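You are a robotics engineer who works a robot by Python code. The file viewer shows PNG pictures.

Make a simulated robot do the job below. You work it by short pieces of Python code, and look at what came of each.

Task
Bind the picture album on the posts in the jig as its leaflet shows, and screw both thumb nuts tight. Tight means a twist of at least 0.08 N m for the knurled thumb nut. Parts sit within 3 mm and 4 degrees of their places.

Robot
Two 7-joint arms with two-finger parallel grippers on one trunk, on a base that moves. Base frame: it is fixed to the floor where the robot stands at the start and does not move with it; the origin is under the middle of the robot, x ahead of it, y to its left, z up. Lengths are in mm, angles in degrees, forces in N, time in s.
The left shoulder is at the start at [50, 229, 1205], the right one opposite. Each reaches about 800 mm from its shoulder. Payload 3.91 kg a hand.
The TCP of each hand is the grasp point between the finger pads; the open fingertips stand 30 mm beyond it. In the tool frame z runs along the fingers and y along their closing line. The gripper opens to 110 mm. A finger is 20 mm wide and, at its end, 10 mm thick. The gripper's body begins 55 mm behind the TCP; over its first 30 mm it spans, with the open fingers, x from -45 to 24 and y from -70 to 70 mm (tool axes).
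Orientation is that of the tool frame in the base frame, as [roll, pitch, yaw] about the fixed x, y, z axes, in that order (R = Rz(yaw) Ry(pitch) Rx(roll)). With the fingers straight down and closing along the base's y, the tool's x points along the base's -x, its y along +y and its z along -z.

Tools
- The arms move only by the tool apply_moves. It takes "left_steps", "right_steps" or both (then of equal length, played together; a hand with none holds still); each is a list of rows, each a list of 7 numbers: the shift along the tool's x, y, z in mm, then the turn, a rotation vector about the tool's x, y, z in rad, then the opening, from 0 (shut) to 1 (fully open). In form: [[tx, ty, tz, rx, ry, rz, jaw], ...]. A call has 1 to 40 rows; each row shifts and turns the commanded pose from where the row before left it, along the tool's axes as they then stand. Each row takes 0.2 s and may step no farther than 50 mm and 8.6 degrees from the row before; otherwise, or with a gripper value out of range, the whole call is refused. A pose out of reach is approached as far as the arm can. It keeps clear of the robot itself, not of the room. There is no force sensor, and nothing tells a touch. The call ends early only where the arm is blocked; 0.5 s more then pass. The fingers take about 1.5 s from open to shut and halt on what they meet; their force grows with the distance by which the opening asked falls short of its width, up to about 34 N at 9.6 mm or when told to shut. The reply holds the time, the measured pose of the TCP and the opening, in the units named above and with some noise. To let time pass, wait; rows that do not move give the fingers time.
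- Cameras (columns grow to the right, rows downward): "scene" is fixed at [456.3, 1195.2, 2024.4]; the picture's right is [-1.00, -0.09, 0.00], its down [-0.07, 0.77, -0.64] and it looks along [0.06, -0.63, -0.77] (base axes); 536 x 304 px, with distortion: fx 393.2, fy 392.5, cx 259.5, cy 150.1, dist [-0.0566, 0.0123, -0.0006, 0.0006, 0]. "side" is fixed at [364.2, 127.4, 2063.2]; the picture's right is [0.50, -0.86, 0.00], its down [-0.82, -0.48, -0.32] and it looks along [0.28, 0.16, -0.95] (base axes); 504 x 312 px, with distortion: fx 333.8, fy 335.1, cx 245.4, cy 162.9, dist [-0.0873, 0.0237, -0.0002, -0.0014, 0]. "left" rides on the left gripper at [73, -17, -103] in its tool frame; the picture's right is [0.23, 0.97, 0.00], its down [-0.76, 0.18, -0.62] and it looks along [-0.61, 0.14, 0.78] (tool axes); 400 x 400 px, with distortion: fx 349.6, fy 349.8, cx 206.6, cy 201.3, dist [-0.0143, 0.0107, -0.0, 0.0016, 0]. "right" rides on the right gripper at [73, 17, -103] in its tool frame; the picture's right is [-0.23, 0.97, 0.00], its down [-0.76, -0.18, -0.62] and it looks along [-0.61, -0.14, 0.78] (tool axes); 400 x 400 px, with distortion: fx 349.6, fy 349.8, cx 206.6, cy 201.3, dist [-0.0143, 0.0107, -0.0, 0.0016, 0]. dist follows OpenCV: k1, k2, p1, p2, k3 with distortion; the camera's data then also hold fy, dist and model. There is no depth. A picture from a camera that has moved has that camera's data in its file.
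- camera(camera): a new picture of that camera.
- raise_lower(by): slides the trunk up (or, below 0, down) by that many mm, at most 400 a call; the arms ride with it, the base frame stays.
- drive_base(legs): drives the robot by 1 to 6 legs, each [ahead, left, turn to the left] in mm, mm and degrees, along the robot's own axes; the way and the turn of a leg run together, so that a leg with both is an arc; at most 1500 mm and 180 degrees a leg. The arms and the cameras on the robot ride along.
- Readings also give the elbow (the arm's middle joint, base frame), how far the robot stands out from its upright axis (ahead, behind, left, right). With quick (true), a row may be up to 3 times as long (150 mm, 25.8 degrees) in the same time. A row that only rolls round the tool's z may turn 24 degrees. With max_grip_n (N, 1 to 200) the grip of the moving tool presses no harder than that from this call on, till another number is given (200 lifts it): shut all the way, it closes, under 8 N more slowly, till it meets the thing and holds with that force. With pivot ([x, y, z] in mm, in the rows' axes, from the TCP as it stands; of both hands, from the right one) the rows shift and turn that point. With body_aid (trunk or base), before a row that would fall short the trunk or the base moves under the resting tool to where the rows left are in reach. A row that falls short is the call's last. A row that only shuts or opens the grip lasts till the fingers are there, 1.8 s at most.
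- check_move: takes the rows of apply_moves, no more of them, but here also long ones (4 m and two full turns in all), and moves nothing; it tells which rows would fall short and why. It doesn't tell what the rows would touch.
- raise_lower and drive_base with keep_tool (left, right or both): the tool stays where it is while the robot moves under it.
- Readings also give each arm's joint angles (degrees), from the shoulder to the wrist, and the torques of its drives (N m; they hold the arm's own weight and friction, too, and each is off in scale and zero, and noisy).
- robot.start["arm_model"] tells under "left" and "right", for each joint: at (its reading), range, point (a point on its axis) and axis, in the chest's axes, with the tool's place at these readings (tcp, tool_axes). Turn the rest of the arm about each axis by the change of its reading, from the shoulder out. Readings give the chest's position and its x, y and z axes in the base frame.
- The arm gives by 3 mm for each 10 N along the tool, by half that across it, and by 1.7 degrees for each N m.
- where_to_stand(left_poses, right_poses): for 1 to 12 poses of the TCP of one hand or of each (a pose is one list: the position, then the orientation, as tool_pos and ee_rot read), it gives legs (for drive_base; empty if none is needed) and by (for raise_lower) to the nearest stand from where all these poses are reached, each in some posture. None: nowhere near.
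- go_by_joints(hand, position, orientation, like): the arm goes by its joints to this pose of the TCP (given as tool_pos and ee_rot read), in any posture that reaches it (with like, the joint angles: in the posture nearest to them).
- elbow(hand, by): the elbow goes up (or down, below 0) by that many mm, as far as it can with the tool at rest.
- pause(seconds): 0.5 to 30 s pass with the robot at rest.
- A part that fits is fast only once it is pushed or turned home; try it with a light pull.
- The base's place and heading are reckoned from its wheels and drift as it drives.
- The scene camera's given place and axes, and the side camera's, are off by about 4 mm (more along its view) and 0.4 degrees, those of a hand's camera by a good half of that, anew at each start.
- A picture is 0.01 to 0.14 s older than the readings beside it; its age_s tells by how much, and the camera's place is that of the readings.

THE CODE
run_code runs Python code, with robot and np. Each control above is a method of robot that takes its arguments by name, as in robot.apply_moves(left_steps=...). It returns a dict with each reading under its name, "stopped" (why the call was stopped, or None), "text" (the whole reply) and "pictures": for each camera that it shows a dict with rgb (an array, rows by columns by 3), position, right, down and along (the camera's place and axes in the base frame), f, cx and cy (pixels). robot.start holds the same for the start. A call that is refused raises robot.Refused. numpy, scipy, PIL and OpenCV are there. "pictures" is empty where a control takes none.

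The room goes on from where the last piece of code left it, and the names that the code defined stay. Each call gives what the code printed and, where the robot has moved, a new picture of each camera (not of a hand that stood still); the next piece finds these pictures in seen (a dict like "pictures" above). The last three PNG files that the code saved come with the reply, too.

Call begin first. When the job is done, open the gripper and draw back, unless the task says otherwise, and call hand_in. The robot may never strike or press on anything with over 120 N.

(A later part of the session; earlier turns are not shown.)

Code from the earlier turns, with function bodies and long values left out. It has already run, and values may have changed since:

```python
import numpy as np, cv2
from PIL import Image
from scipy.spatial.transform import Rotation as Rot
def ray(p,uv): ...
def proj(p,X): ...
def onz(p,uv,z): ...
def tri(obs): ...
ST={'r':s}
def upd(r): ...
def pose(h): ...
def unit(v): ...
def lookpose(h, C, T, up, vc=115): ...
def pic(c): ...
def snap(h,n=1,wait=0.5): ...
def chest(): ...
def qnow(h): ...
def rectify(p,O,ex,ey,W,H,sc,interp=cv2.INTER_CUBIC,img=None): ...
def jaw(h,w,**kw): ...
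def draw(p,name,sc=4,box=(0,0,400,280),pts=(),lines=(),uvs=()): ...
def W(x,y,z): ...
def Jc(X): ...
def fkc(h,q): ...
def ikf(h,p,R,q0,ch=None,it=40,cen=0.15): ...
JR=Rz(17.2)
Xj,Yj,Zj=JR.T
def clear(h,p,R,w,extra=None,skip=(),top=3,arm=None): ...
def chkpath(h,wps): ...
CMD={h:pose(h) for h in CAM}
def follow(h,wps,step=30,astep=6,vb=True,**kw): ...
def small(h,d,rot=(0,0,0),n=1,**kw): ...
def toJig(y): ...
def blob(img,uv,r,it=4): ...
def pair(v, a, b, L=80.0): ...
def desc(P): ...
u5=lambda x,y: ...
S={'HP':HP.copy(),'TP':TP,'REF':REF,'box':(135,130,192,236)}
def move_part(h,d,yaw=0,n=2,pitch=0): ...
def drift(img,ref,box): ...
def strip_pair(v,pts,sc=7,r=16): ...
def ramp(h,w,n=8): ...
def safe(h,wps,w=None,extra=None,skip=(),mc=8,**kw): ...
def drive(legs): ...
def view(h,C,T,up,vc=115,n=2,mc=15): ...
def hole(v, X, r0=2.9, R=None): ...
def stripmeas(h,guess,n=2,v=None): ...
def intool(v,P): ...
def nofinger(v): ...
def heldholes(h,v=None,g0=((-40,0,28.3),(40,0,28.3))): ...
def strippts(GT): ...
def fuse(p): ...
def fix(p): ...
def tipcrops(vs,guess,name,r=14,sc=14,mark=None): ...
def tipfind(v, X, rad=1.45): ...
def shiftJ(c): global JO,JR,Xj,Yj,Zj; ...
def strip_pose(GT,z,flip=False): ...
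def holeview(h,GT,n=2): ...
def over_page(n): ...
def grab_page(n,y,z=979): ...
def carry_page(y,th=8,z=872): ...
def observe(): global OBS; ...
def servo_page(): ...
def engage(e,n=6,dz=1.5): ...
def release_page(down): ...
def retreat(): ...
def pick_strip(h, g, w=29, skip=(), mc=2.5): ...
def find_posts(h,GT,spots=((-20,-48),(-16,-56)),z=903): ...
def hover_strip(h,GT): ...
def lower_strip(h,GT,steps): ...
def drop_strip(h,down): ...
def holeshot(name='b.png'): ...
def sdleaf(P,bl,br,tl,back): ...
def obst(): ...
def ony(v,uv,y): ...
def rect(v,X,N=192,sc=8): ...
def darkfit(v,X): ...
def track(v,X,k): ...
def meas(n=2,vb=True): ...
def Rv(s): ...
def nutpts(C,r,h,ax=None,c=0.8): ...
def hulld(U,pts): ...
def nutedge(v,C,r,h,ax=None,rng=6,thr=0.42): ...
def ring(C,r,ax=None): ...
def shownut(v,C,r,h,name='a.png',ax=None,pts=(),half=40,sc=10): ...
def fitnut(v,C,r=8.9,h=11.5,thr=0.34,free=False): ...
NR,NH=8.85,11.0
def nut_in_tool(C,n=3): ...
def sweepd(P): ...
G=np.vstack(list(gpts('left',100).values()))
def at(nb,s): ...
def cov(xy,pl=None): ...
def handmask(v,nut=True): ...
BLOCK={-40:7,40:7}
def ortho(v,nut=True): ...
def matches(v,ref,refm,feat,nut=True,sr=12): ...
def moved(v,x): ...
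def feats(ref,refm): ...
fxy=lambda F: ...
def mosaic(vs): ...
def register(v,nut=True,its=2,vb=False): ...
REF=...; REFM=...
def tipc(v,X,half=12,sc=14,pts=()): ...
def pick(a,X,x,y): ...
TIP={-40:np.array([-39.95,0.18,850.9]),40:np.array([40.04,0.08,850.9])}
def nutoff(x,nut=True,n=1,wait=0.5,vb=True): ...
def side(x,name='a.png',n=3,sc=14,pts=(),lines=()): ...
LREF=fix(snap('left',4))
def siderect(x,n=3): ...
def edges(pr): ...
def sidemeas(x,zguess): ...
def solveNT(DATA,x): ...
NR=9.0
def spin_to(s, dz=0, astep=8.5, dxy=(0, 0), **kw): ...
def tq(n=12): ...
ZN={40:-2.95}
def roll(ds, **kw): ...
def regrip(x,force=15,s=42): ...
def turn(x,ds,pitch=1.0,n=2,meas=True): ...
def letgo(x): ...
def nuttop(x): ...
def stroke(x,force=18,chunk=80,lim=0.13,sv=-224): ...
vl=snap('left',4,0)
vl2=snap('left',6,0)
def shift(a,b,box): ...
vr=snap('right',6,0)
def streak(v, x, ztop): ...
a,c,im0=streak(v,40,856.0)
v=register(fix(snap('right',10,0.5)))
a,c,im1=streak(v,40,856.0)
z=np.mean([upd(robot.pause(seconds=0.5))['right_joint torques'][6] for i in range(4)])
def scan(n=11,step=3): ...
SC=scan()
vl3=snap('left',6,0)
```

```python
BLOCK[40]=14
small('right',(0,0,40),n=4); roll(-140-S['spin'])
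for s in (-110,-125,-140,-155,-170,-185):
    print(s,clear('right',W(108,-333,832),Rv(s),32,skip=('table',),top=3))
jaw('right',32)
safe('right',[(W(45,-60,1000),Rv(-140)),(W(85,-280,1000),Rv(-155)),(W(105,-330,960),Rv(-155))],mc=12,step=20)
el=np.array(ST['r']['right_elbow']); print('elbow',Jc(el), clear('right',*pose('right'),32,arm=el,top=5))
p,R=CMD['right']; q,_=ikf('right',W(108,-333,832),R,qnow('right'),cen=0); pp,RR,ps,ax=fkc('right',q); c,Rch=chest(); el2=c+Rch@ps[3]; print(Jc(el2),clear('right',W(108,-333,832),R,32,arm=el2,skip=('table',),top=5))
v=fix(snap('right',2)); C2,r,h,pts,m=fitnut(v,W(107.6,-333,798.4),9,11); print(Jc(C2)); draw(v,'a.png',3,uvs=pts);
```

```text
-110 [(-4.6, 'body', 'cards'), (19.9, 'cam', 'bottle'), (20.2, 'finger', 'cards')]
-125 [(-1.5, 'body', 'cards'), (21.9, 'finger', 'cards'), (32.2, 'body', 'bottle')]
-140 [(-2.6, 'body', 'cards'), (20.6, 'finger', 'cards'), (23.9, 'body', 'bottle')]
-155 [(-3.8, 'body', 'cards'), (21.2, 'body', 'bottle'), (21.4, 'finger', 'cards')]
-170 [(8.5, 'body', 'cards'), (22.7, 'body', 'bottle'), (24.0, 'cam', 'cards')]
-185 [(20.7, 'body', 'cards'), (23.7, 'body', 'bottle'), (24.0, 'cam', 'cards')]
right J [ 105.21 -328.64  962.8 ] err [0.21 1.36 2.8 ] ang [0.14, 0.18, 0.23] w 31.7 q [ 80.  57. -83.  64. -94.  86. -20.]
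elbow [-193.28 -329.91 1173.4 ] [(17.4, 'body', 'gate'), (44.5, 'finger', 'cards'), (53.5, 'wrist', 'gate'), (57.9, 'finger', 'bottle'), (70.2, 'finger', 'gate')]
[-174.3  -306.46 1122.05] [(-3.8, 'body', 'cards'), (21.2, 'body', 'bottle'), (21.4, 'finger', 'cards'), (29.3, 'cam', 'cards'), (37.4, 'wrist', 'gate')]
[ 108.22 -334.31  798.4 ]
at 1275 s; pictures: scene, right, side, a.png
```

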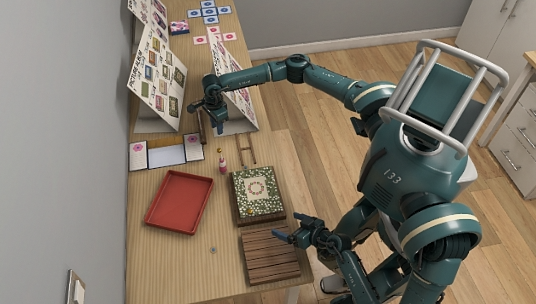

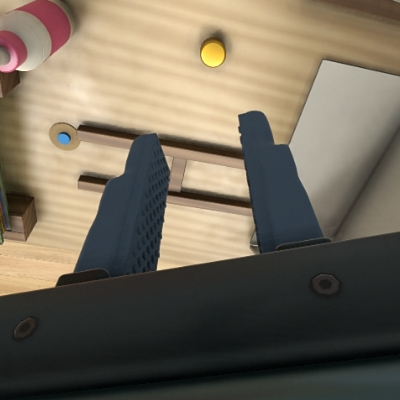

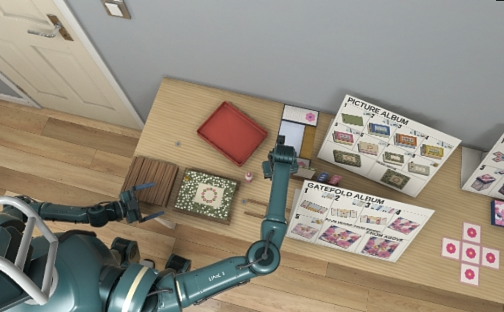

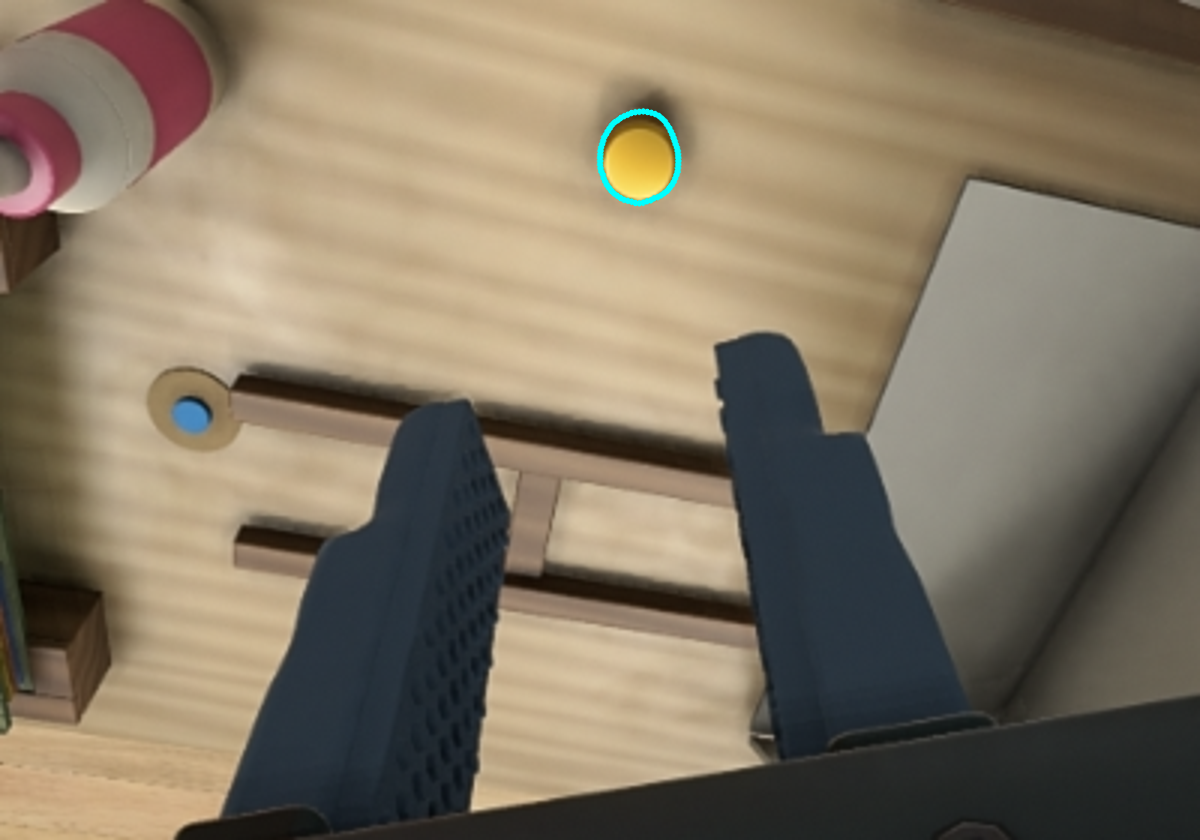

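```python
def boxl(b):
    x0,x1,y0,y1,z0,z1=b; return [[W(x0,y0,z1),W(x1,y0,z1),W(x1,y1,z1),W(x0,y1,z1),W(x0,y0,z1)],[W(x0,y1,z0),W(x0,y1,z1)],[W(x1,y1,z0),W(x1,y1,z1)]]
vl=fix(snap('left',4,0)); L=boxl(obst()['cards'])
Image.fromarray(draw(vl,None,7,(80,90,230,220),lines=L)[::-1,::-1]).save('a.png')
draw(pic('scene'),'b.png',9,(170,70,270,180),lines=L);
draw(pic('side'),'c.png',9,(260,140,370,220),lines=L);
```

```text
at 1275 s; pictures: a.png, b.png, c.png
```

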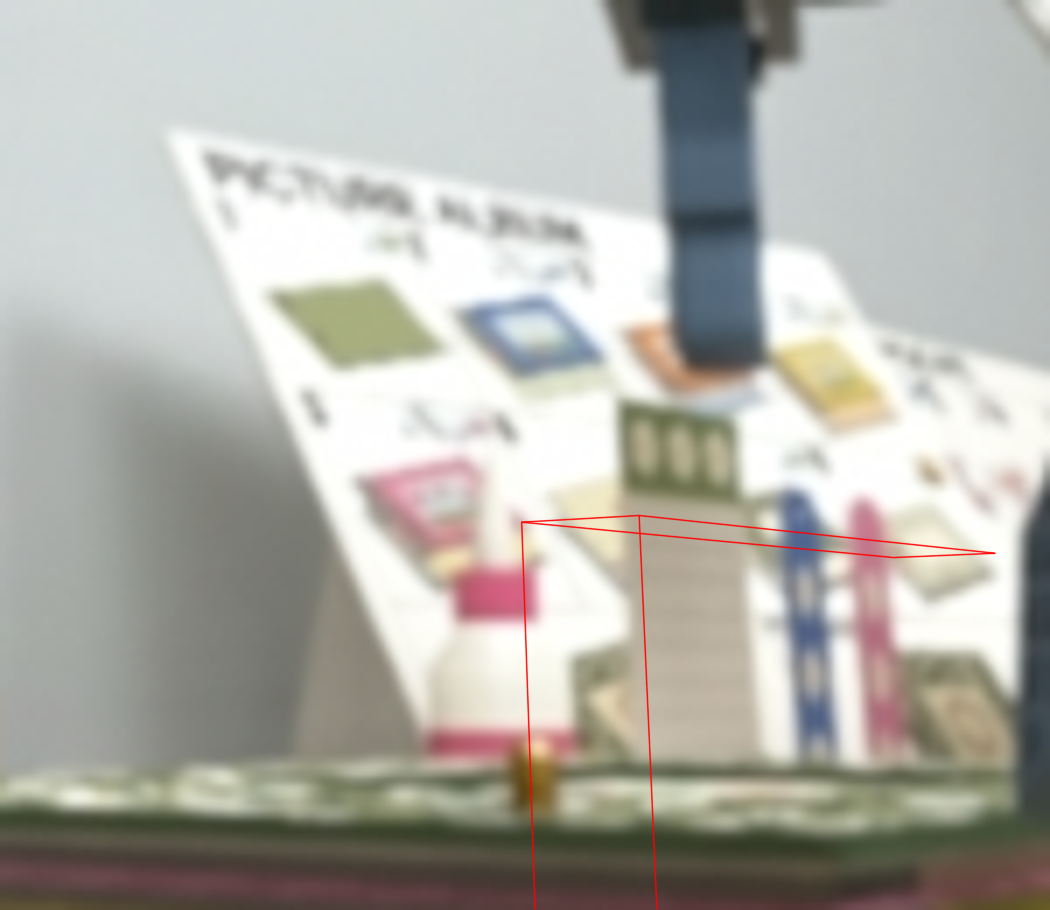

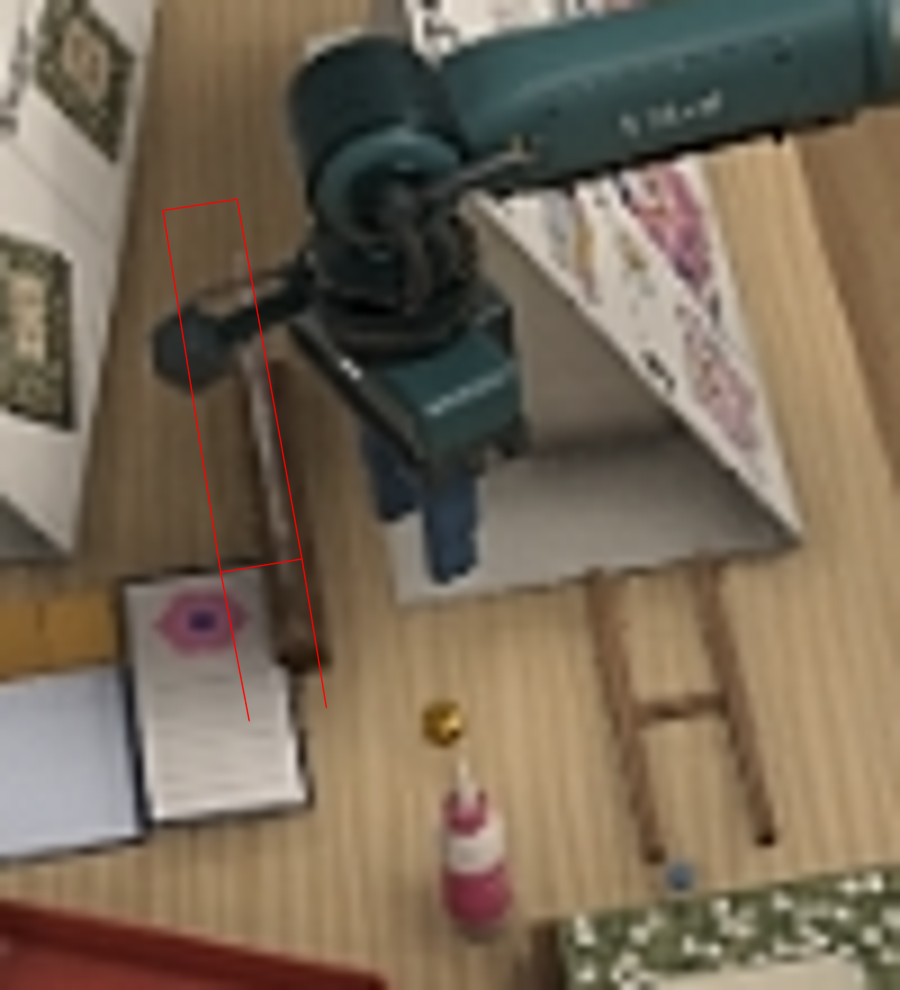

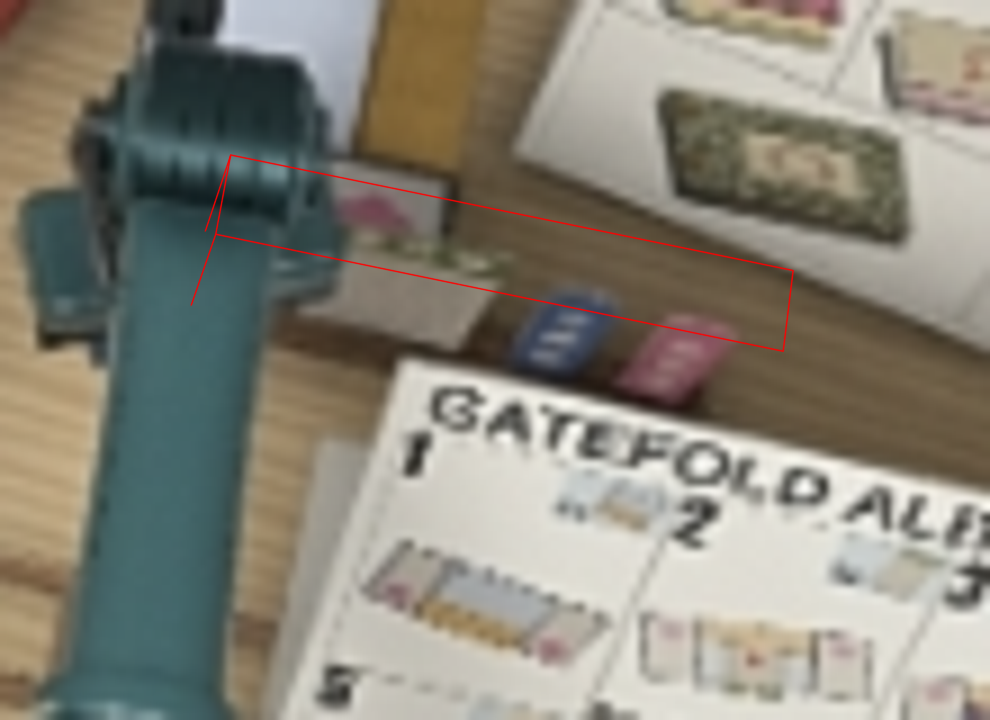

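```python
def lp(x,y): return (vl,(80+(1050-x-.5)/7-.5,90+(910-y-.5)/7-.5))
for x,y in ((618,402),(737,417)):
    o,d=ray(*lp(x,y)); oJ=Jc(o); dJ=JR.T@d
    print([ (oJ+dJ*(X-oJ[0])/dJ[0]).round(1).tolist() for X in (154,158,162)])
vs_=pic('side'); print(Jc(tri([lp(737,417),(vs_,(260+(515+.5)/9-.5,140+(258+.5)/9-.5))])[0]))
print(Jc(onz(v,(930/3,0),812)),Jc(onz(v,(1199/3,62/3),800)))
```

```text
[[154.0, -364.1, 929.1], [158.0, -371.2, 930.0], [162.0, -378.3, 931.0]]
[[154.0, -430.4, 930.7], [158.0, -438.3, 931.7], [162.0, -446.2, 932.6]]
[ 164.93 -476.98  932.94]
[ 153.21 -386.34  812.  ] [ 153.25 -454.01  800.  ]
at 1275 s; pictures: none, as the robot has not moved
```

```python
_ob4=obst
def obst():
    o=_ob4(); o['cards']=(160,174,-600,-380,800,936); o['cardrack']=(150,180,-600,-372,800,826); o['nut1']=(30,50,-10,10,845,857); return o
best=[]
for s in range(-105,-190,-5):
    c=clear('right',W(108.2,-334.3,832),Rv(s),32,skip=('table',),top=2); best.append((c[0][0],s)); print(s,c)
s2=max(best)[1]; print(s2)
safe('right',[(W(106,-330,955),Rv(s2)),(W(107.5,-333.5,900),Rv(s2)),(W(107.5,-334.5,868),Rv(s2))],mc=9,step=8)
v=fix(snap('right',2)); C2,r,h,pts,m=fitnut(v,W(108.2,-334.3,800.4),NR-.15,NH); print(Jc(C2),intool(v,C2)); shownut(v,C2,NR,NH,pts=pts,half=60,sc=6);
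vl=fix(snap('left',3,0)); Image.fromarray(draw(vl,None,6,(80,90,230,230))[::-1,::-1]).save('b.png')
```

```text
-105 [(4.9, 'body', 'cards'), (19.0, 'cam', 'bottle')]
-110 [(7.3, 'body', 'cards'), (20.0, 'cam', 'bottle')]
-115 [(9.3, 'body', 'cards'), (23.5, 'cam', 'bottle')]
-120 [(10.9, 'body', 'cards'), (24.8, 'finger', 'cardrack')]
-125 [(11.8, 'body', 'cards'), (25.6, 'finger', 'cardrack')]
-130 [(12.1, 'body', 'cards'), (26.0, 'finger', 'cardrack')]
-135 [(11.9, 'body', 'cards'), (26.0, 'finger', 'cardrack')]
-140 [(11.4, 'body', 'cards'), (25.2, 'body', 'bottle')]
-145 [(10.4, 'body', 'cards'), (23.8, 'body', 'bottle')]
-150 [(8.7, 'body', 'cards'), (22.9, 'body', 'bottle')]
-155 [(7.3, 'body', 'cards'), (22.5, 'body', 'bottle')]
-160 [(9.8, 'body', 'cards'), (22.5, 'body', 'bottle')]
-165 [(13.9, 'body', 'cards'), (19.6, 'cam', 'cards')]
-170 [(14.4, 'cam', 'cards'), (18.3, 'body', 'cards')]
-175 [(9.4, 'cam', 'cards'), (22.9, 'body', 'cards')]
-180 [(4.7, 'cam', 'cards'), (27.3, 'body', 'bottle')]
-185 [(-0.4, 'cam', 'cards'), (25.0, 'body', 'bottle')]
-170
right J [ 108.73 -333.67  869.3 ] err [1.23 0.83 1.3 ] ang [-0.23, 0.16, 0.43] w 31.7 q [ 72.  52. -87.  55. -93.  75.  -9.]
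[ 109.64 -334.25  800.4 ] [ 1.1   1.4  69.23]
at 1279 s; pictures: scene, right, side, a.png, b.png
```

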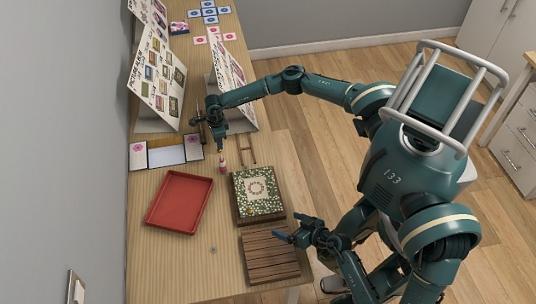

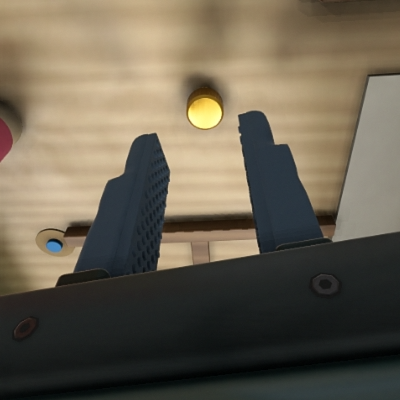

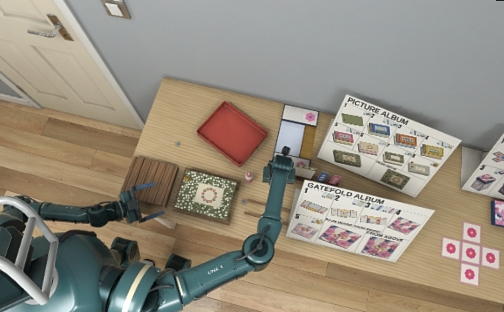

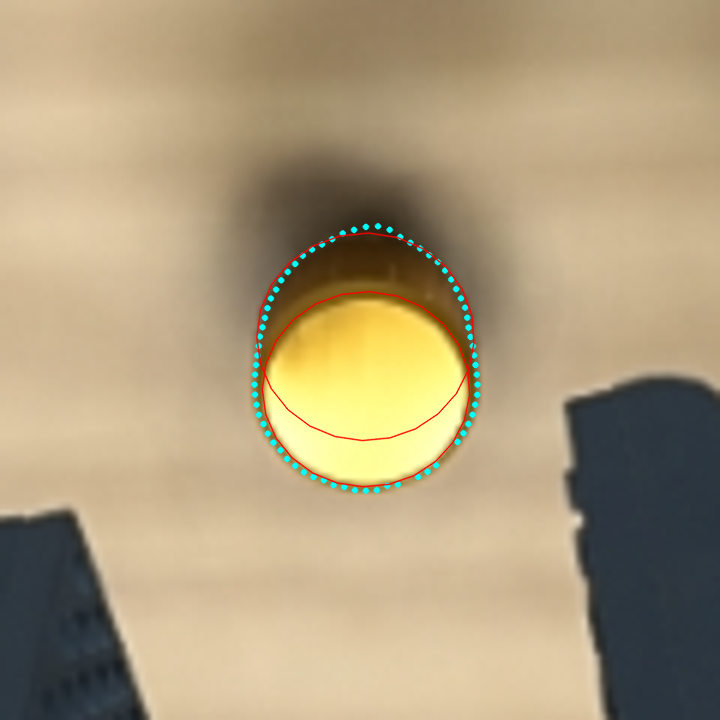

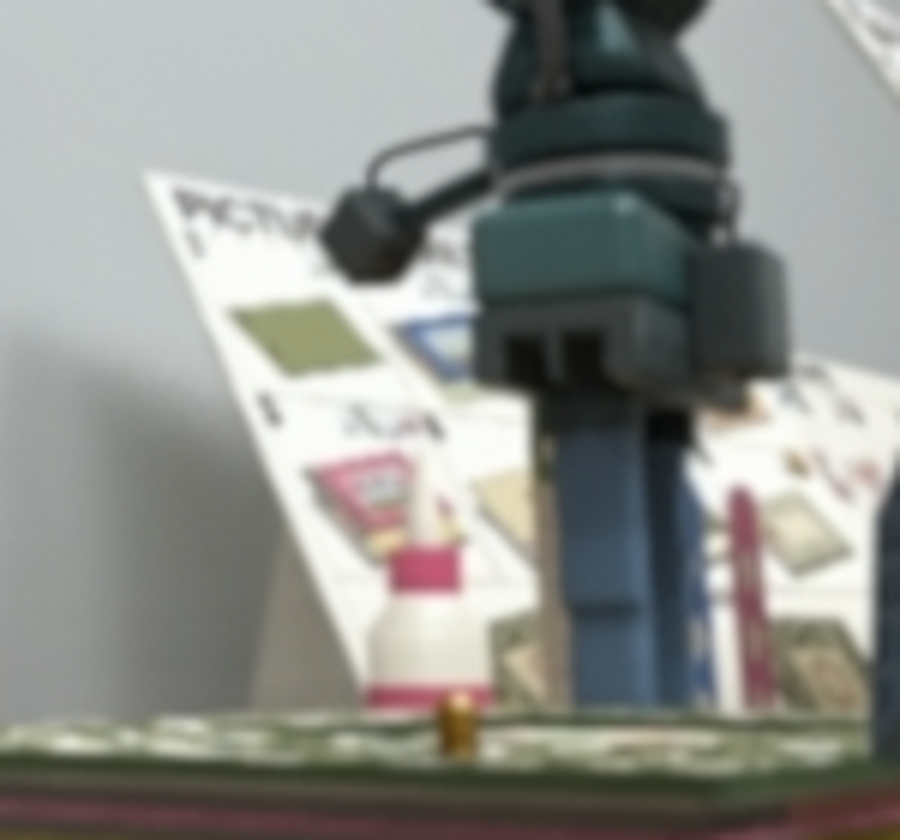

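```python
NR=8.85; tgt=np.array([1.25,0.3,31.3])
T,C2,v,pts=nut_in_tool(C2); print(T)
p,R=CMD['right']; safe('right',[(p+R@(T-tgt-[0,0,9]),R)],mc=5,step=5)
for k in range(4):
    T,C2,v,pts=nut_in_tool(C2,4); d=T-tgt; print(T)
    if abs(d[2])<0.7 and abs(d[0])<0.5 and abs(d[1])<1: break
    p,R=CMD['right']; follow('right',[(p+R@np.array([d[0]*.6,d[1]*.6,min(d[2]*.9,5)]),R)],step=1.5)
ramp('right',22,4); print('grip',jaw('right',0,max_grip_n=18)); upd(robot.pause(seconds=0.8))
T,C2,v,pts=nut_in_tool(C2,5); print(T,ST['r']['right_gripper_width']); a1=shownut(v,C2,NR,NH,None,pts=pts,half=45,sc=8)
small('right',(0,0,15),n=6); v=fix(snap('right',2)); NT=T-tgt+[0,0,33.5]
a2=shownut(v,v['tp']+v['tR']@NT,9,NH,None,half=45,sc=8); Image.fromarray(np.hstack([a1,a2])).save('a.png'); print(ST['r']['right_gripper_width'],NT)
```

```text
[ 1.05  1.25 69.4 ]
right J [ 108.36 -334.49  840.9 ] err [0.9  0.98 2.  ] ang [-0.21, 0.06, 0.43] w 31.7 q [ 69.  50. -87.  51. -93.  72. -11.]
[ 1.09 -0.43 40.68]
right J [ 108.74 -334.62  837.1 ] err [1.45 0.44 3.2 ] ang [-0.23, 0.16, 0.43] w 31.7 q [ 68.  49. -87.  50. -93.  71. -11.]
[ 0.34  0.26 36.19]
right J [ 107.82 -334.22  831.6 ] err [1.07 0.91 2.1 ] ang [-0.21, 0.06, 0.43] w 31.7 q [ 68.  49. -87.  50. -93.  71. -12.]
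[ 2.04  0.06 31.07]
right J [ 107.59 -332.98  832.4 ] err [0.39 1.92 2.69] ang [-0.13, 0.18, 0.43] w 31.7 q [ 68.  49. -87.  50. -93.  71. -11.]
[ 0.95  0.8  32.2 ]
right J [ 107.64 -334.79  831.  ] err [0.57 0.45 2.1 ] ang [-0.13, 0.18, 0.33] w 31.7 q [ 68.  49. -87.  49. -93.  70. -12.]
grip 17.1
[ 1.88  0.07 30.11] 17.1
17.1 [ 0.63 -0.23 32.31]
at 1292 s; pictures: scene, right, side, a.png
```

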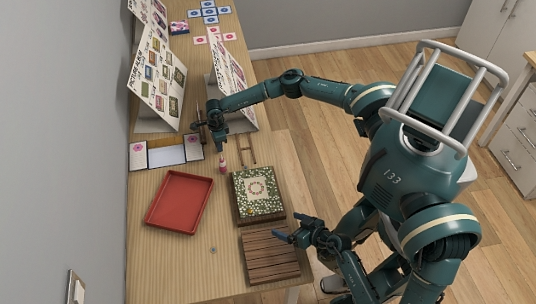

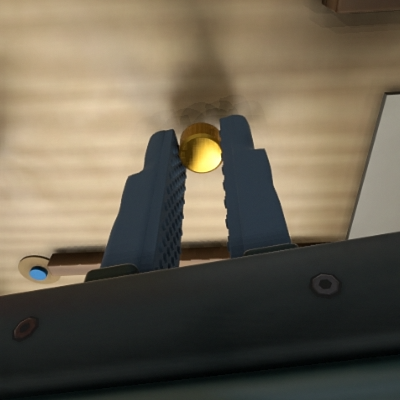

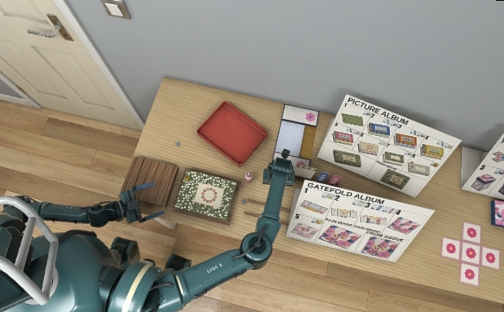

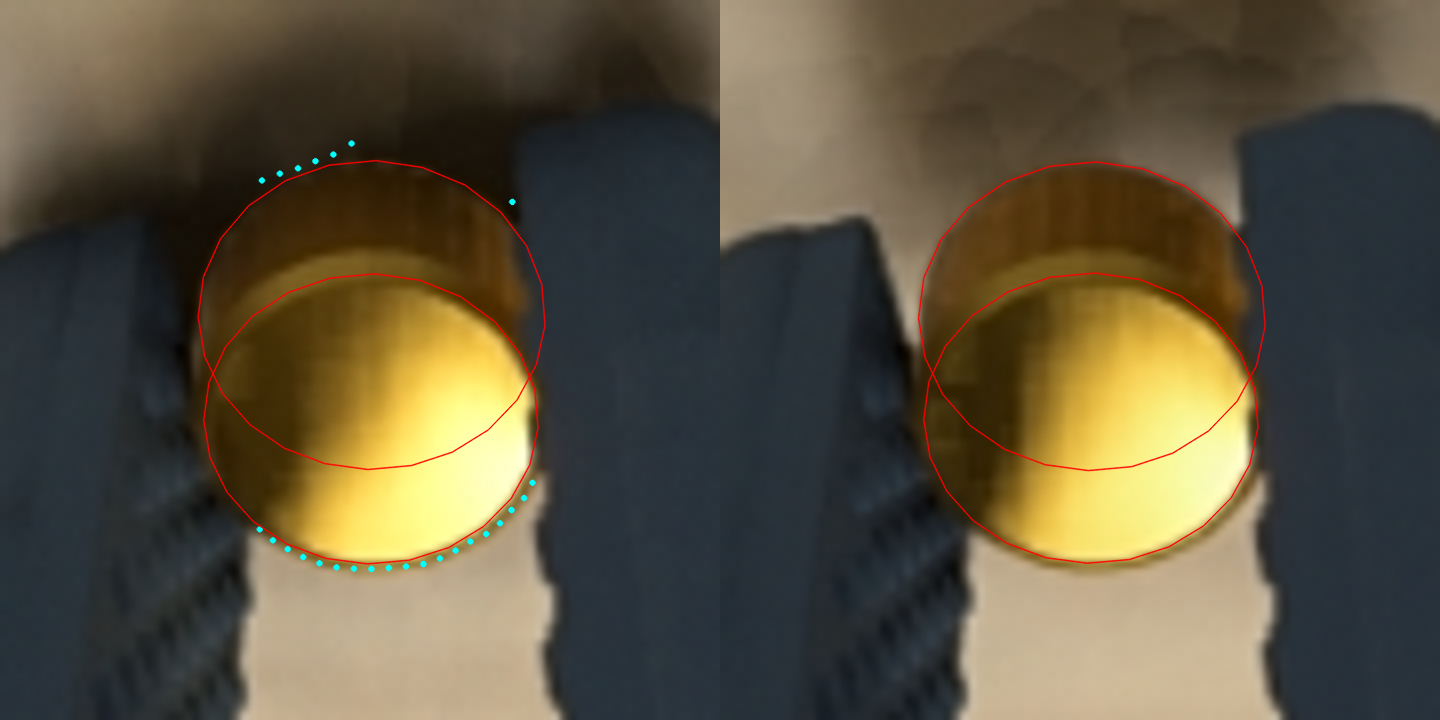

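```python
p,R=CMD['right']
safe('right',[(W(106,-331,900),R),(W(104,-326,965),R),(W(85,-280,1000),Rv(-155)),(W(20,-150,990),Rv(-110))],w=18,mc=8,step=12)
for az,D in ((134,235),(138,235),(136,245)):
    Cc=W(-40+D*np.cos(np.radians(az)),D*np.sin(np.radians(az)),857); p2,R2=lookpose('left',Cc,W(-40,0,855),[0,0,-1.],115)
    print(az,D,Jc(p2),clear('left',p2,R2,100,top=2),sweepd(Jc(G@R2.T+p2)),chkpath('left',[(p2,R2)])[:90])
```

```text
right J [  19.8  -150.02  990.5 ] err [-0.2  -0.02  0.5 ] ang [-0.13, -0.06, 0.13] w 17.1 q [ 81.  60. -83. 107. -95.  90. -26.]
134 235 [-116.45   78.93  880.93] [(44.7, 'finger', 'rack'), (50.0, 'finger', 'table')] 29.41599277489066 every row is in reach
138 235 [-121.77   73.4   880.93] [(44.7, 'finger', 'rack'), (50.5, 'finger', 'table')] 29.415992774890686 every row is in reach
136 245 [-126.36   83.17  880.98] [(44.7, 'finger', 'rack'), (52.4, 'finger', 'table')] 38.37524229682988 every row is in reach
at 1298 s; pictures: scene, right, side
```

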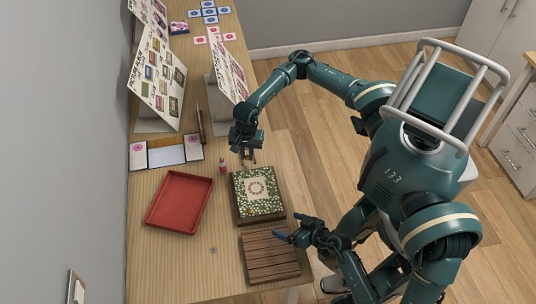

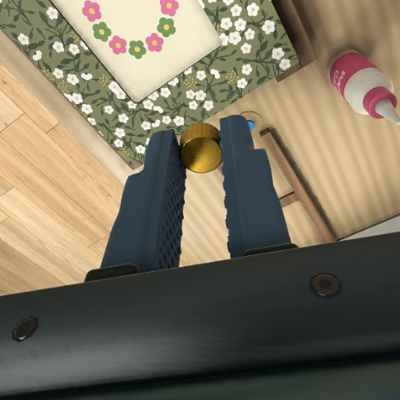

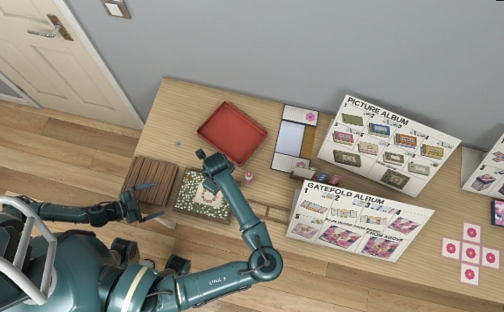

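```python
az,D=137,235
Cc=W(-40+D*np.cos(np.radians(az)),D*np.sin(np.radians(az)),857); SP,SR=lookpose('left',Cc,W(-40,0,855),[0,0,-1.],115)
safe('left',[(SP,SR)],mc=15,step=12)
a=np.radians(137); dirv=JR@np.array([np.cos(a),np.sin(a),0])
Rt=Rot.from_rotvec(np.radians(22)*unit(np.cross([0,0,-1.],dirv))).as_matrix()@Rv(-43); Nb=W(-25,-15,895)
safe('right',[(W(-10,-60,970),Rv(-43)),(Nb-Rt@NT,Rt)],w=18,mc=15,step=15)
vl=fix(snap('left',4)); u=proj(vl,Nb)[0].astype(int); b0=draw(vl,None,8,(u[0]-35,u[1]-30,u[0]+35,u[1]+30))[::-1,::-1]; Image.fromarray(b0).save('b.png')
VS2=[]
for nb,s in (((-35,-5,879),-35),((-40,-10,880),-95),((-48,-4,880),-170)):
    safe('right',[at(nb,s)],w=18,mc=12,step=15,vb=False); VS2.append(fix(snap('right',3)))
S['spin']=-170
LREF=fix(snap('left',4,0))
VR=[register(v,vb=True) for v in VS2]
X=W(*TIP[-40]); Image.fromarray(np.hstack([tipc(v,X) for v in VR])).resize((1512,504)).save('a.png')
draw(LREF,'c.png',4,(80,60,330,200),pts=[X]);
```

```text
left J [-120.7   76.1  880.7] err [-0.22  1.28 -0.23] ang [-0.03, -0.11, 0.19] w 99.5 q [ 10.  24. -76. 123. -29. -53.  38.]
right J [-14.61 -22.41 924.6 ] err [ 0.96  1.08 -0.12] ang [-0.27, -0.16, -0.03] w 17.1 q [ 73.  46. -86. 101. -82.  82. -86.]
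reg 27 [0.8, 0.57, -0.01, 0.05, -0.05, -0.4] rms 0.032
reg 65 [-0.08, 0.68, -0.86, -0.02, 0.06, -0.38] rms 0.035
reg 44 [-0.43, 0.89, 0.8, 0.04, 0.05, -0.34] rms 0.05
at 1312 s; pictures: scene, right, left, side, b.png, a.png, c.png
```

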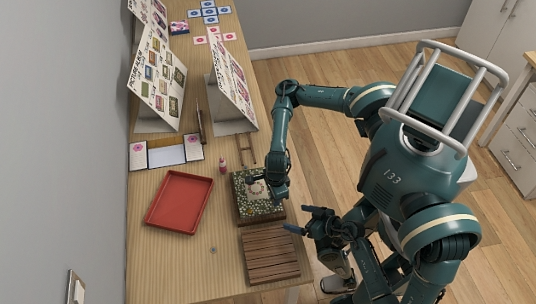

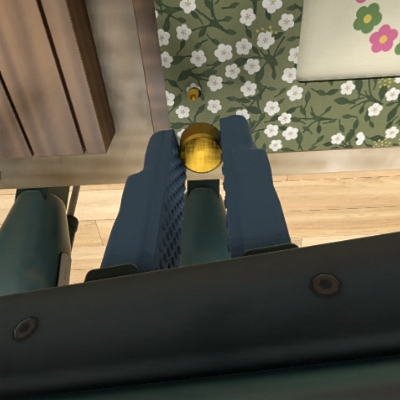

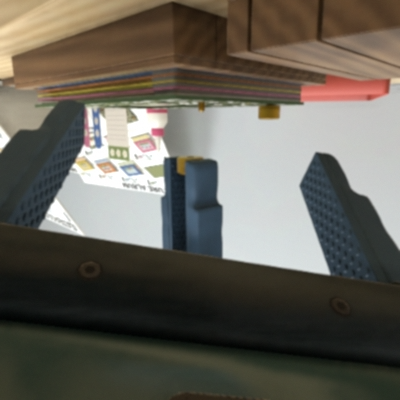

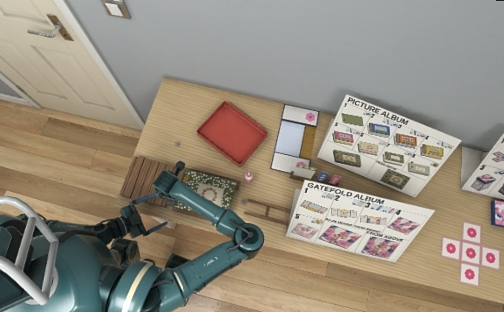

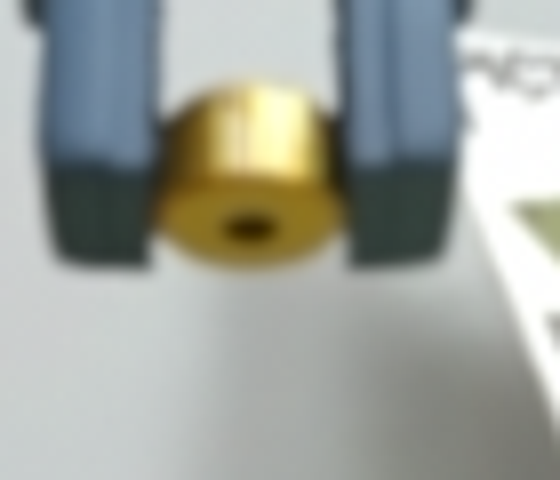

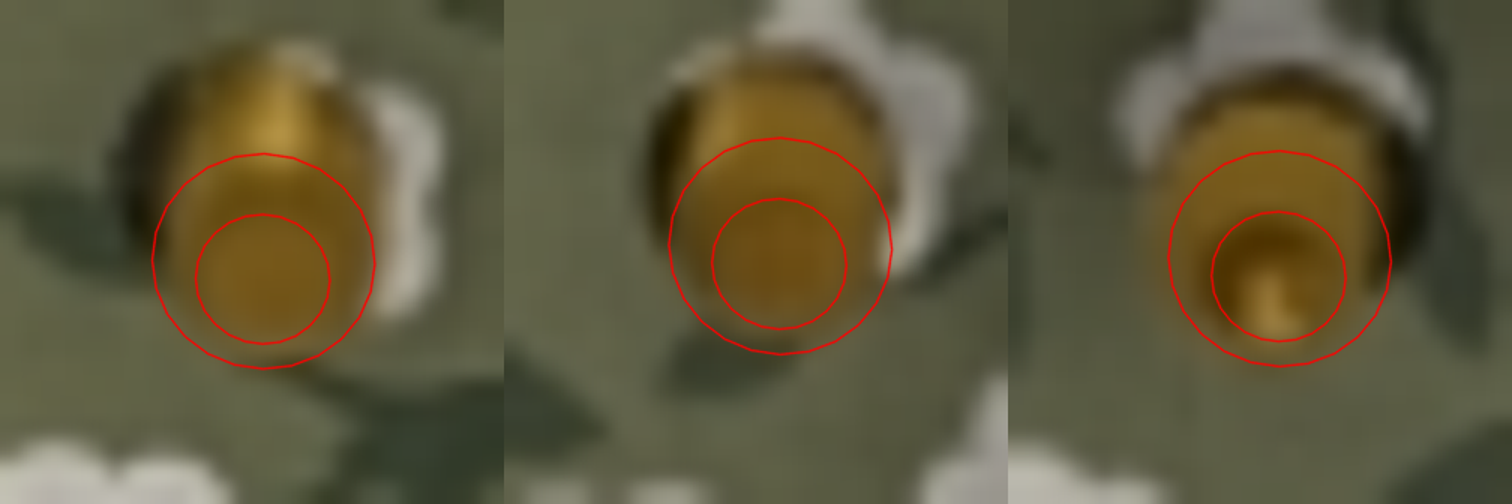

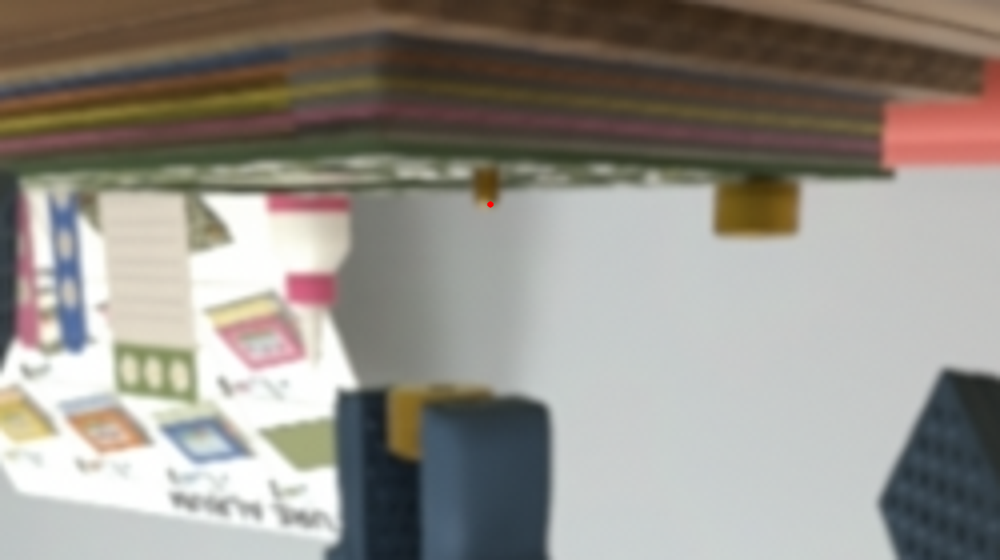

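```python
TIP[-40]=TIP[-40]+[-0.07,0.22,0]
safe('right',[at((-40,0,870),-170)],w=18,mc=8,step=10)
spin_to(-223); e=nutoff(-40); small('right',(-e[0],-e[1],7-e[2]),n=4)
ims=[];DATA=[]
for s in (-223,-133,-43,42):
    if s!=S['spin']: spin_to(s)
    e=nutoff(-40); m,ex,im=sidemeas(-40,e[2]+.5); ims.append(im); print(s,{k:float(x) for k,x in m.items()},'pred lat',round(e@ex,2)); DATA.append((S['vr'],m,ex))
Image.fromarray(np.clip(np.vstack([np.hstack(ims[:2]),np.hstack(ims[2:])]),0,255).astype(np.uint8)).save('a.png')
print(NT,solveNT(DATA,-40))
```

```text
right J [-40.45   0.74 903.9 ] err [0.14 1.07 1.59] ang [-0.04, 0.2, 0.23] w 17.1 q [  66.   42.  -84.  116. -111.   89.   62.]
nut off [0.92, 1.96, 19.18] tilt [-0.19, -0.17] m 52 cmd [0.0, -0.4, 19.1] q7 113
nut off [0.44, -1.5, 7.94] tilt [-0.2, -0.08] m 60 cmd [-0.9, -2.4, 6.9] q7 112
-223 {'lat': 1.05, 'gap': 9.1, 'dia': 16.7, 'post': 3.8} pred lat 0.78
nut off [0.36, -1.3, 7.62] tilt [-0.27, -0.19] m 38 cmd [-0.9, -2.4, 6.9] q7 25
-133 {'lat': 1.45, 'gap': 8.5, 'dia': 20.1, 'post': 3.8} pred lat 0.7
Traceback (most recent call last):
  File "code150", line 8, in <module>
    e=nutoff(-40); m,ex,im=sidemeas(-40,e[2]+.5); ims.append(im); print(s,{k:float(x) for k,x in m.items()},'pred lat',round(e@ex,2)); DATA.append((S['vr'],m,ex))
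  File "code128", line 4, in nutoff
    v=register(fix(snap('right',n,wait)),nut); S['vr']=v
  File "code126", line 51, in register
    if len(M)<6: raise RuntimeError(f'only {len(M)} matches')
                 ^^^^^^^^^^^^^^^^^^^^^^^^^^^^^^^^^^^^^^^^^^^^
RuntimeError: only 5 matches
at 1323 s; pictures: scene, right, side
```

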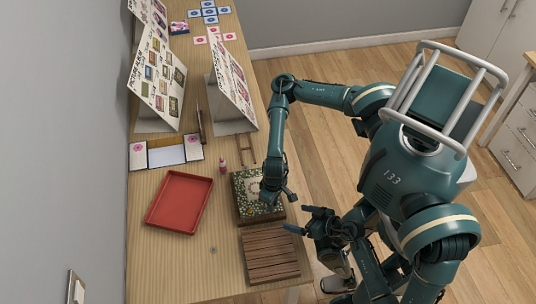

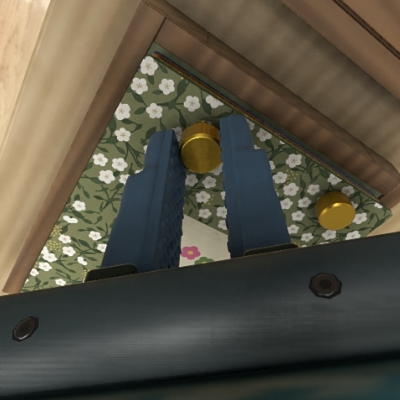

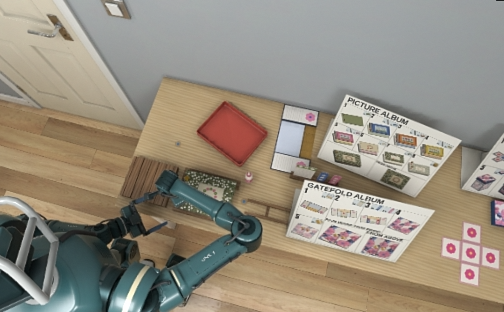

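```python
HP_=13
def feats(ref,refm):
    me=cv2.erode(refm.astype(np.uint8),np.ones((2*HP_+1,2*HP_+1),np.uint8)); me[:HP_+1]=0;me[-HP_-1:]=0;me[:,:HP_+1]=0;me[:,-HP_-1:]=0
    return cv2.goodFeaturesToTrack(ref,700,0.06,11,mask=me,blockSize=17)[:,0].astype(int)
FE=feats(REF,REFM); print(len(FE))
for s in (-43,42):
    if s!=S['spin']: spin_to(s)
    e=nutoff(-40); m,ex,im=sidemeas(-40,e[2]+.5); ims.append(im); print(s,{k:float(x) for k,x in m.items()},'pred lat',round(e@ex,2)); DATA.append((S['vr'],m,ex))
Image.fromarray(np.clip(np.vstack([np.hstack(ims[:2]),np.hstack(ims[2:])]),0,255).astype(np.uint8)).save('a.png')
print(NT,solveNT(DATA,-40))
```

```text
410
nut off [-0.15, -0.9, 6.93] tilt [0.03, 0.1] m 31 cmd [-0.9, -2.4, 6.9] q7 -63
-43 {'lat': 0.55, 'gap': 7.9, 'dia': 16.2, 'post': 3.3} pred lat 0.76
nut off [-0.07, -2.19, 6.37] tilt [0.16, -0.05] m 165 cmd [-0.9, -2.4, 6.9] q7 -147
42 {'lat': 0.85, 'gap': 7.2, 'dia': 21.5, 'post': 3.8} pred lat 1.64
[-0.13, 0.01, 32.05, 0.01] [-0.01, -0.2, 0.02, 0.08, -0.02, -0.02, 0.02, 0.13, 0.0]
[ 0.63 -0.23 32.31] [-0.13  0.01 32.05]
at 1326 s; pictures: scene, right, side, a.png
```

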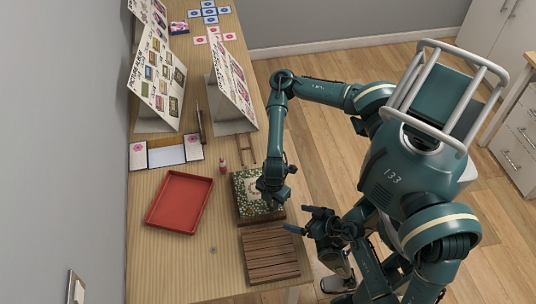

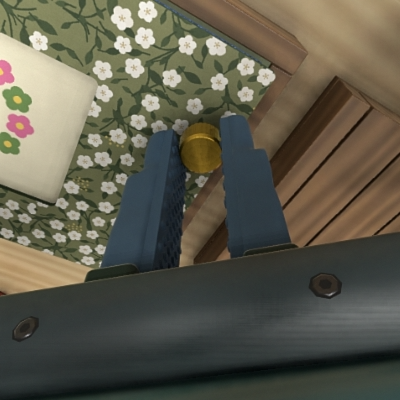

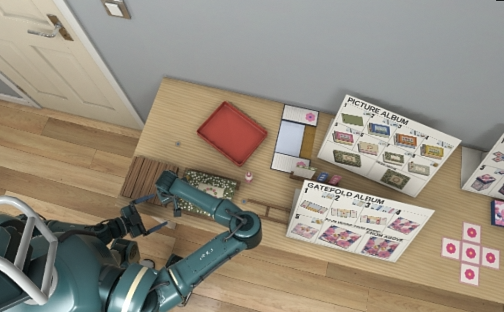

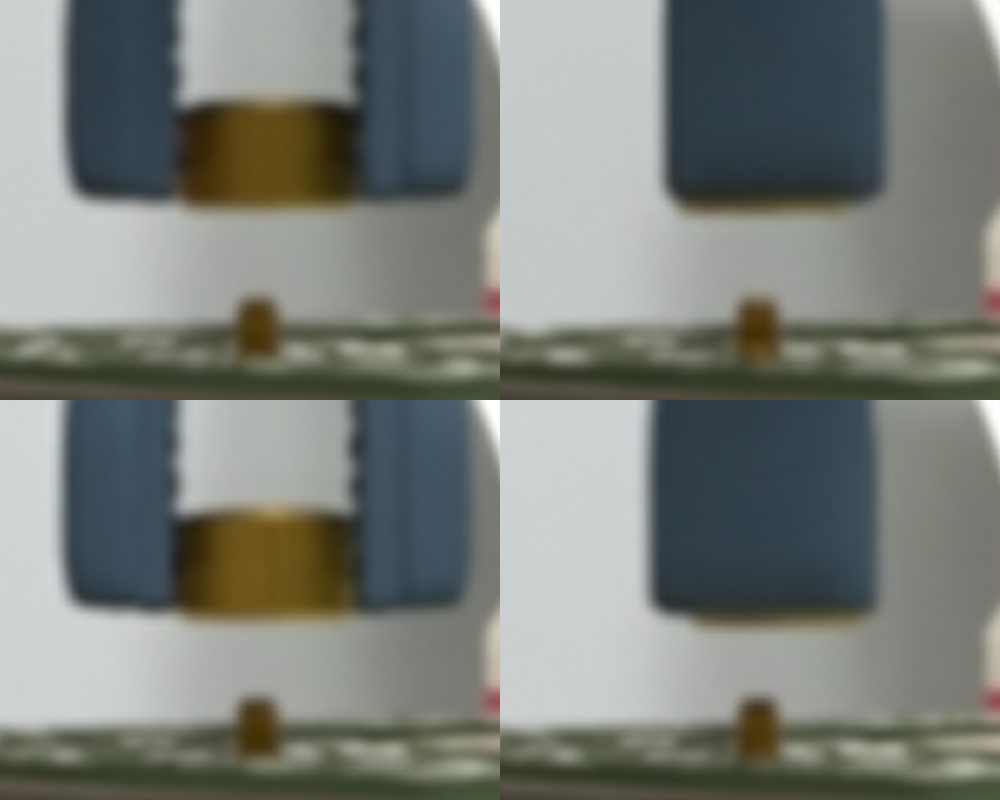

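```python
for k in (1,3):
    im=ims[k]; y=(im[...,0]-im[...,2]); r0=y[195:235,200:320].mean(1).argmax()+195; pr=y[r0-2:r0+3].mean(0); idx=np.where(pr>pr.max()*.45)[0]
    yp=y[325:340].mean(0); ip=np.where(yp[215:300]>yp[215:300].max()*.5)[0]+215
    DATA[k][1]['lat']=((idx[0]+idx[-1])/2-(ip[0]+ip[-1])/2)/10; print(k,DATA[k][1]['lat'],(idx[-1]-idx[0])/10)
NT=solveNT(DATA,-40)
spin_to(54)
e=nutoff(-40)
for i in range(12):
    bad=np.hypot(e[0],e[1])>0.45
    if e[2]<1.2 and not bad: break
    dz=-min(1.2,max(0,e[2]-0.7)) if (e[2]>2.5 or not bad) else (-0.5 if e[2]>1.3 else 1.5)
    small('right',(-0.55*e[0],-0.55*e[1],dz)); e=nutoff(-40)
t0=tq(4); ims=[siderect(-40)[0][150:,50:450]]
for k in range(7):
    z0=e[2]; small('right',(-0.2*e[0],-0.2*e[1],-0.9)); e=nutoff(-40); print('    ',tq(2)-t0); ims.append(siderect(-40)[0][150:,50:450])
    if k>2 and z0-e[2]<0.1 and zp-z0<0.3: break
    zp=z0
Image.fromarray(np.clip(np.hstack([ims[0],ims[2],ims[-1]]),0,255).astype(np.uint8)).save('a.png')
```

```text
1 0.7 16.7
3 9.0 30.3
[4.33, -0.05, 32.05, 1.83] [1.71, -0.2, -1.87, 0.06, 1.87, -0.01, -1.87, 0.13, 0.55]
nut off [-2.31, -3.24, 7.15] tilt [0.2, 0.05] m 198 cmd [-3.8, -4.7, 7.2] q7 -158
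nut off [-1.01, -1.38, 6.06] tilt [0.2, 0.1] m 198 cmd [-2.5, -2.9, 6.0] q7 -158
nut off [-0.83, -0.49, 4.96] tilt [0.19, 0.09] m 200 cmd [-1.9, -2.2, 4.8] q7 -158
nut off [-0.86, -0.49, 3.82] tilt [0.2, 0.08] m 198 cmd [-1.5, -1.9, 3.6] q7 -158
nut off [0.18, -0.73, 2.58] tilt [0.2, 0.07] m 197 cmd [-1.0, -1.6, 2.4] q7 -158
nut off [0.33, -0.33, 1.04] tilt [0.2, 0.06] m 192 cmd [-1.1, -1.2, 1.2] q7 -158
nut off [-0.59, -0.22, 3.1] tilt [0.2, 0.09] m 197 cmd [-1.3, -1.0, 2.7] q7 -158
nut off [-0.61, -0.2, 1.9] tilt [0.2, 0.07] m 193 cmd [-1.0, -0.9, 1.5] q7 -158
nut off [-0.46, 0.87, 0.84] tilt [0.2, 0.1] m 193 cmd [-0.6, -0.8, 1.0] q7 -158
nut off [0.38, -0.41, 2.85] tilt [0.21, 0.07] m 198 cmd [-0.4, -1.3, 2.5] q7 -158
nut off [0.36, -0.26, 2.32] tilt [0.2, 0.08] m 196 cmd [-0.6, -1.1, 1.3] q7 -158
nut off [0.53, -0.37, 0.83] tilt [0.2, 0.06] m 192 cmd [-0.8, -0.9, 0.1] q7 -158
nut off [0.45, -0.28, 2.22] tilt [0.21, 0.07] m 195 cmd [-1.1, -0.7, 1.6] q7 -158
nut off [0.41, -0.28, 1.0] tilt [0.2, 0.06] m 192 cmd [-1.2, -0.7, 0.7] q7 -158
     [ 0.22  0.2   0.21  0.13 -0.01  0.01  0.05]
nut off [0.61, 0.78, -0.03] tilt [0.2, 0.08] m 193 cmd [-1.3, -0.6, -0.2] q7 -158
     [ 0.34  0.46  0.37 -0.07  0.    0.05 -0.  ]
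nut off [0.65, 0.68, 0.04] tilt [0.2, 0.09] m 193 cmd [-1.4, -0.8, -1.1] q7 -158
     [ 0.15 -0.27  0.09 -0.18  0.    0.03 -0.  ]
nut off [-0.0, 0.9, -0.26] tilt [0.22, 0.08] m 192 cmd [-1.5, -0.9, -2.0] q7 -158
     [-1.22 -0.5  -0.74 -0.13  0.08  0.03 -0.03]
nut off [-0.09, 0.88, -0.28] tilt [0.28, 0.2] m 192 cmd [-1.5, -1.1, -2.9] q7 -158
     [-1.59  0.44 -1.63 -0.17  0.07  0.23  0.03]
nut off [-0.14, 0.83, -0.68] tilt [0.3, 0.22] m 191 cmd [-1.5, -1.3, -3.8] q7 -158
     [-2.11  0.64 -1.81 -0.6   0.02  0.26  0.01]
nut off [-0.07, 1.23, -1.64] tilt [0.27, 0.11] m 192 cmd [-1.5, -1.4, -4.7] q7 -158
     [-2.03 -0.24 -1.35 -0.24 -0.    0.04  0.03]
at 1358 s; pictures: scene, right, side, a.png
```

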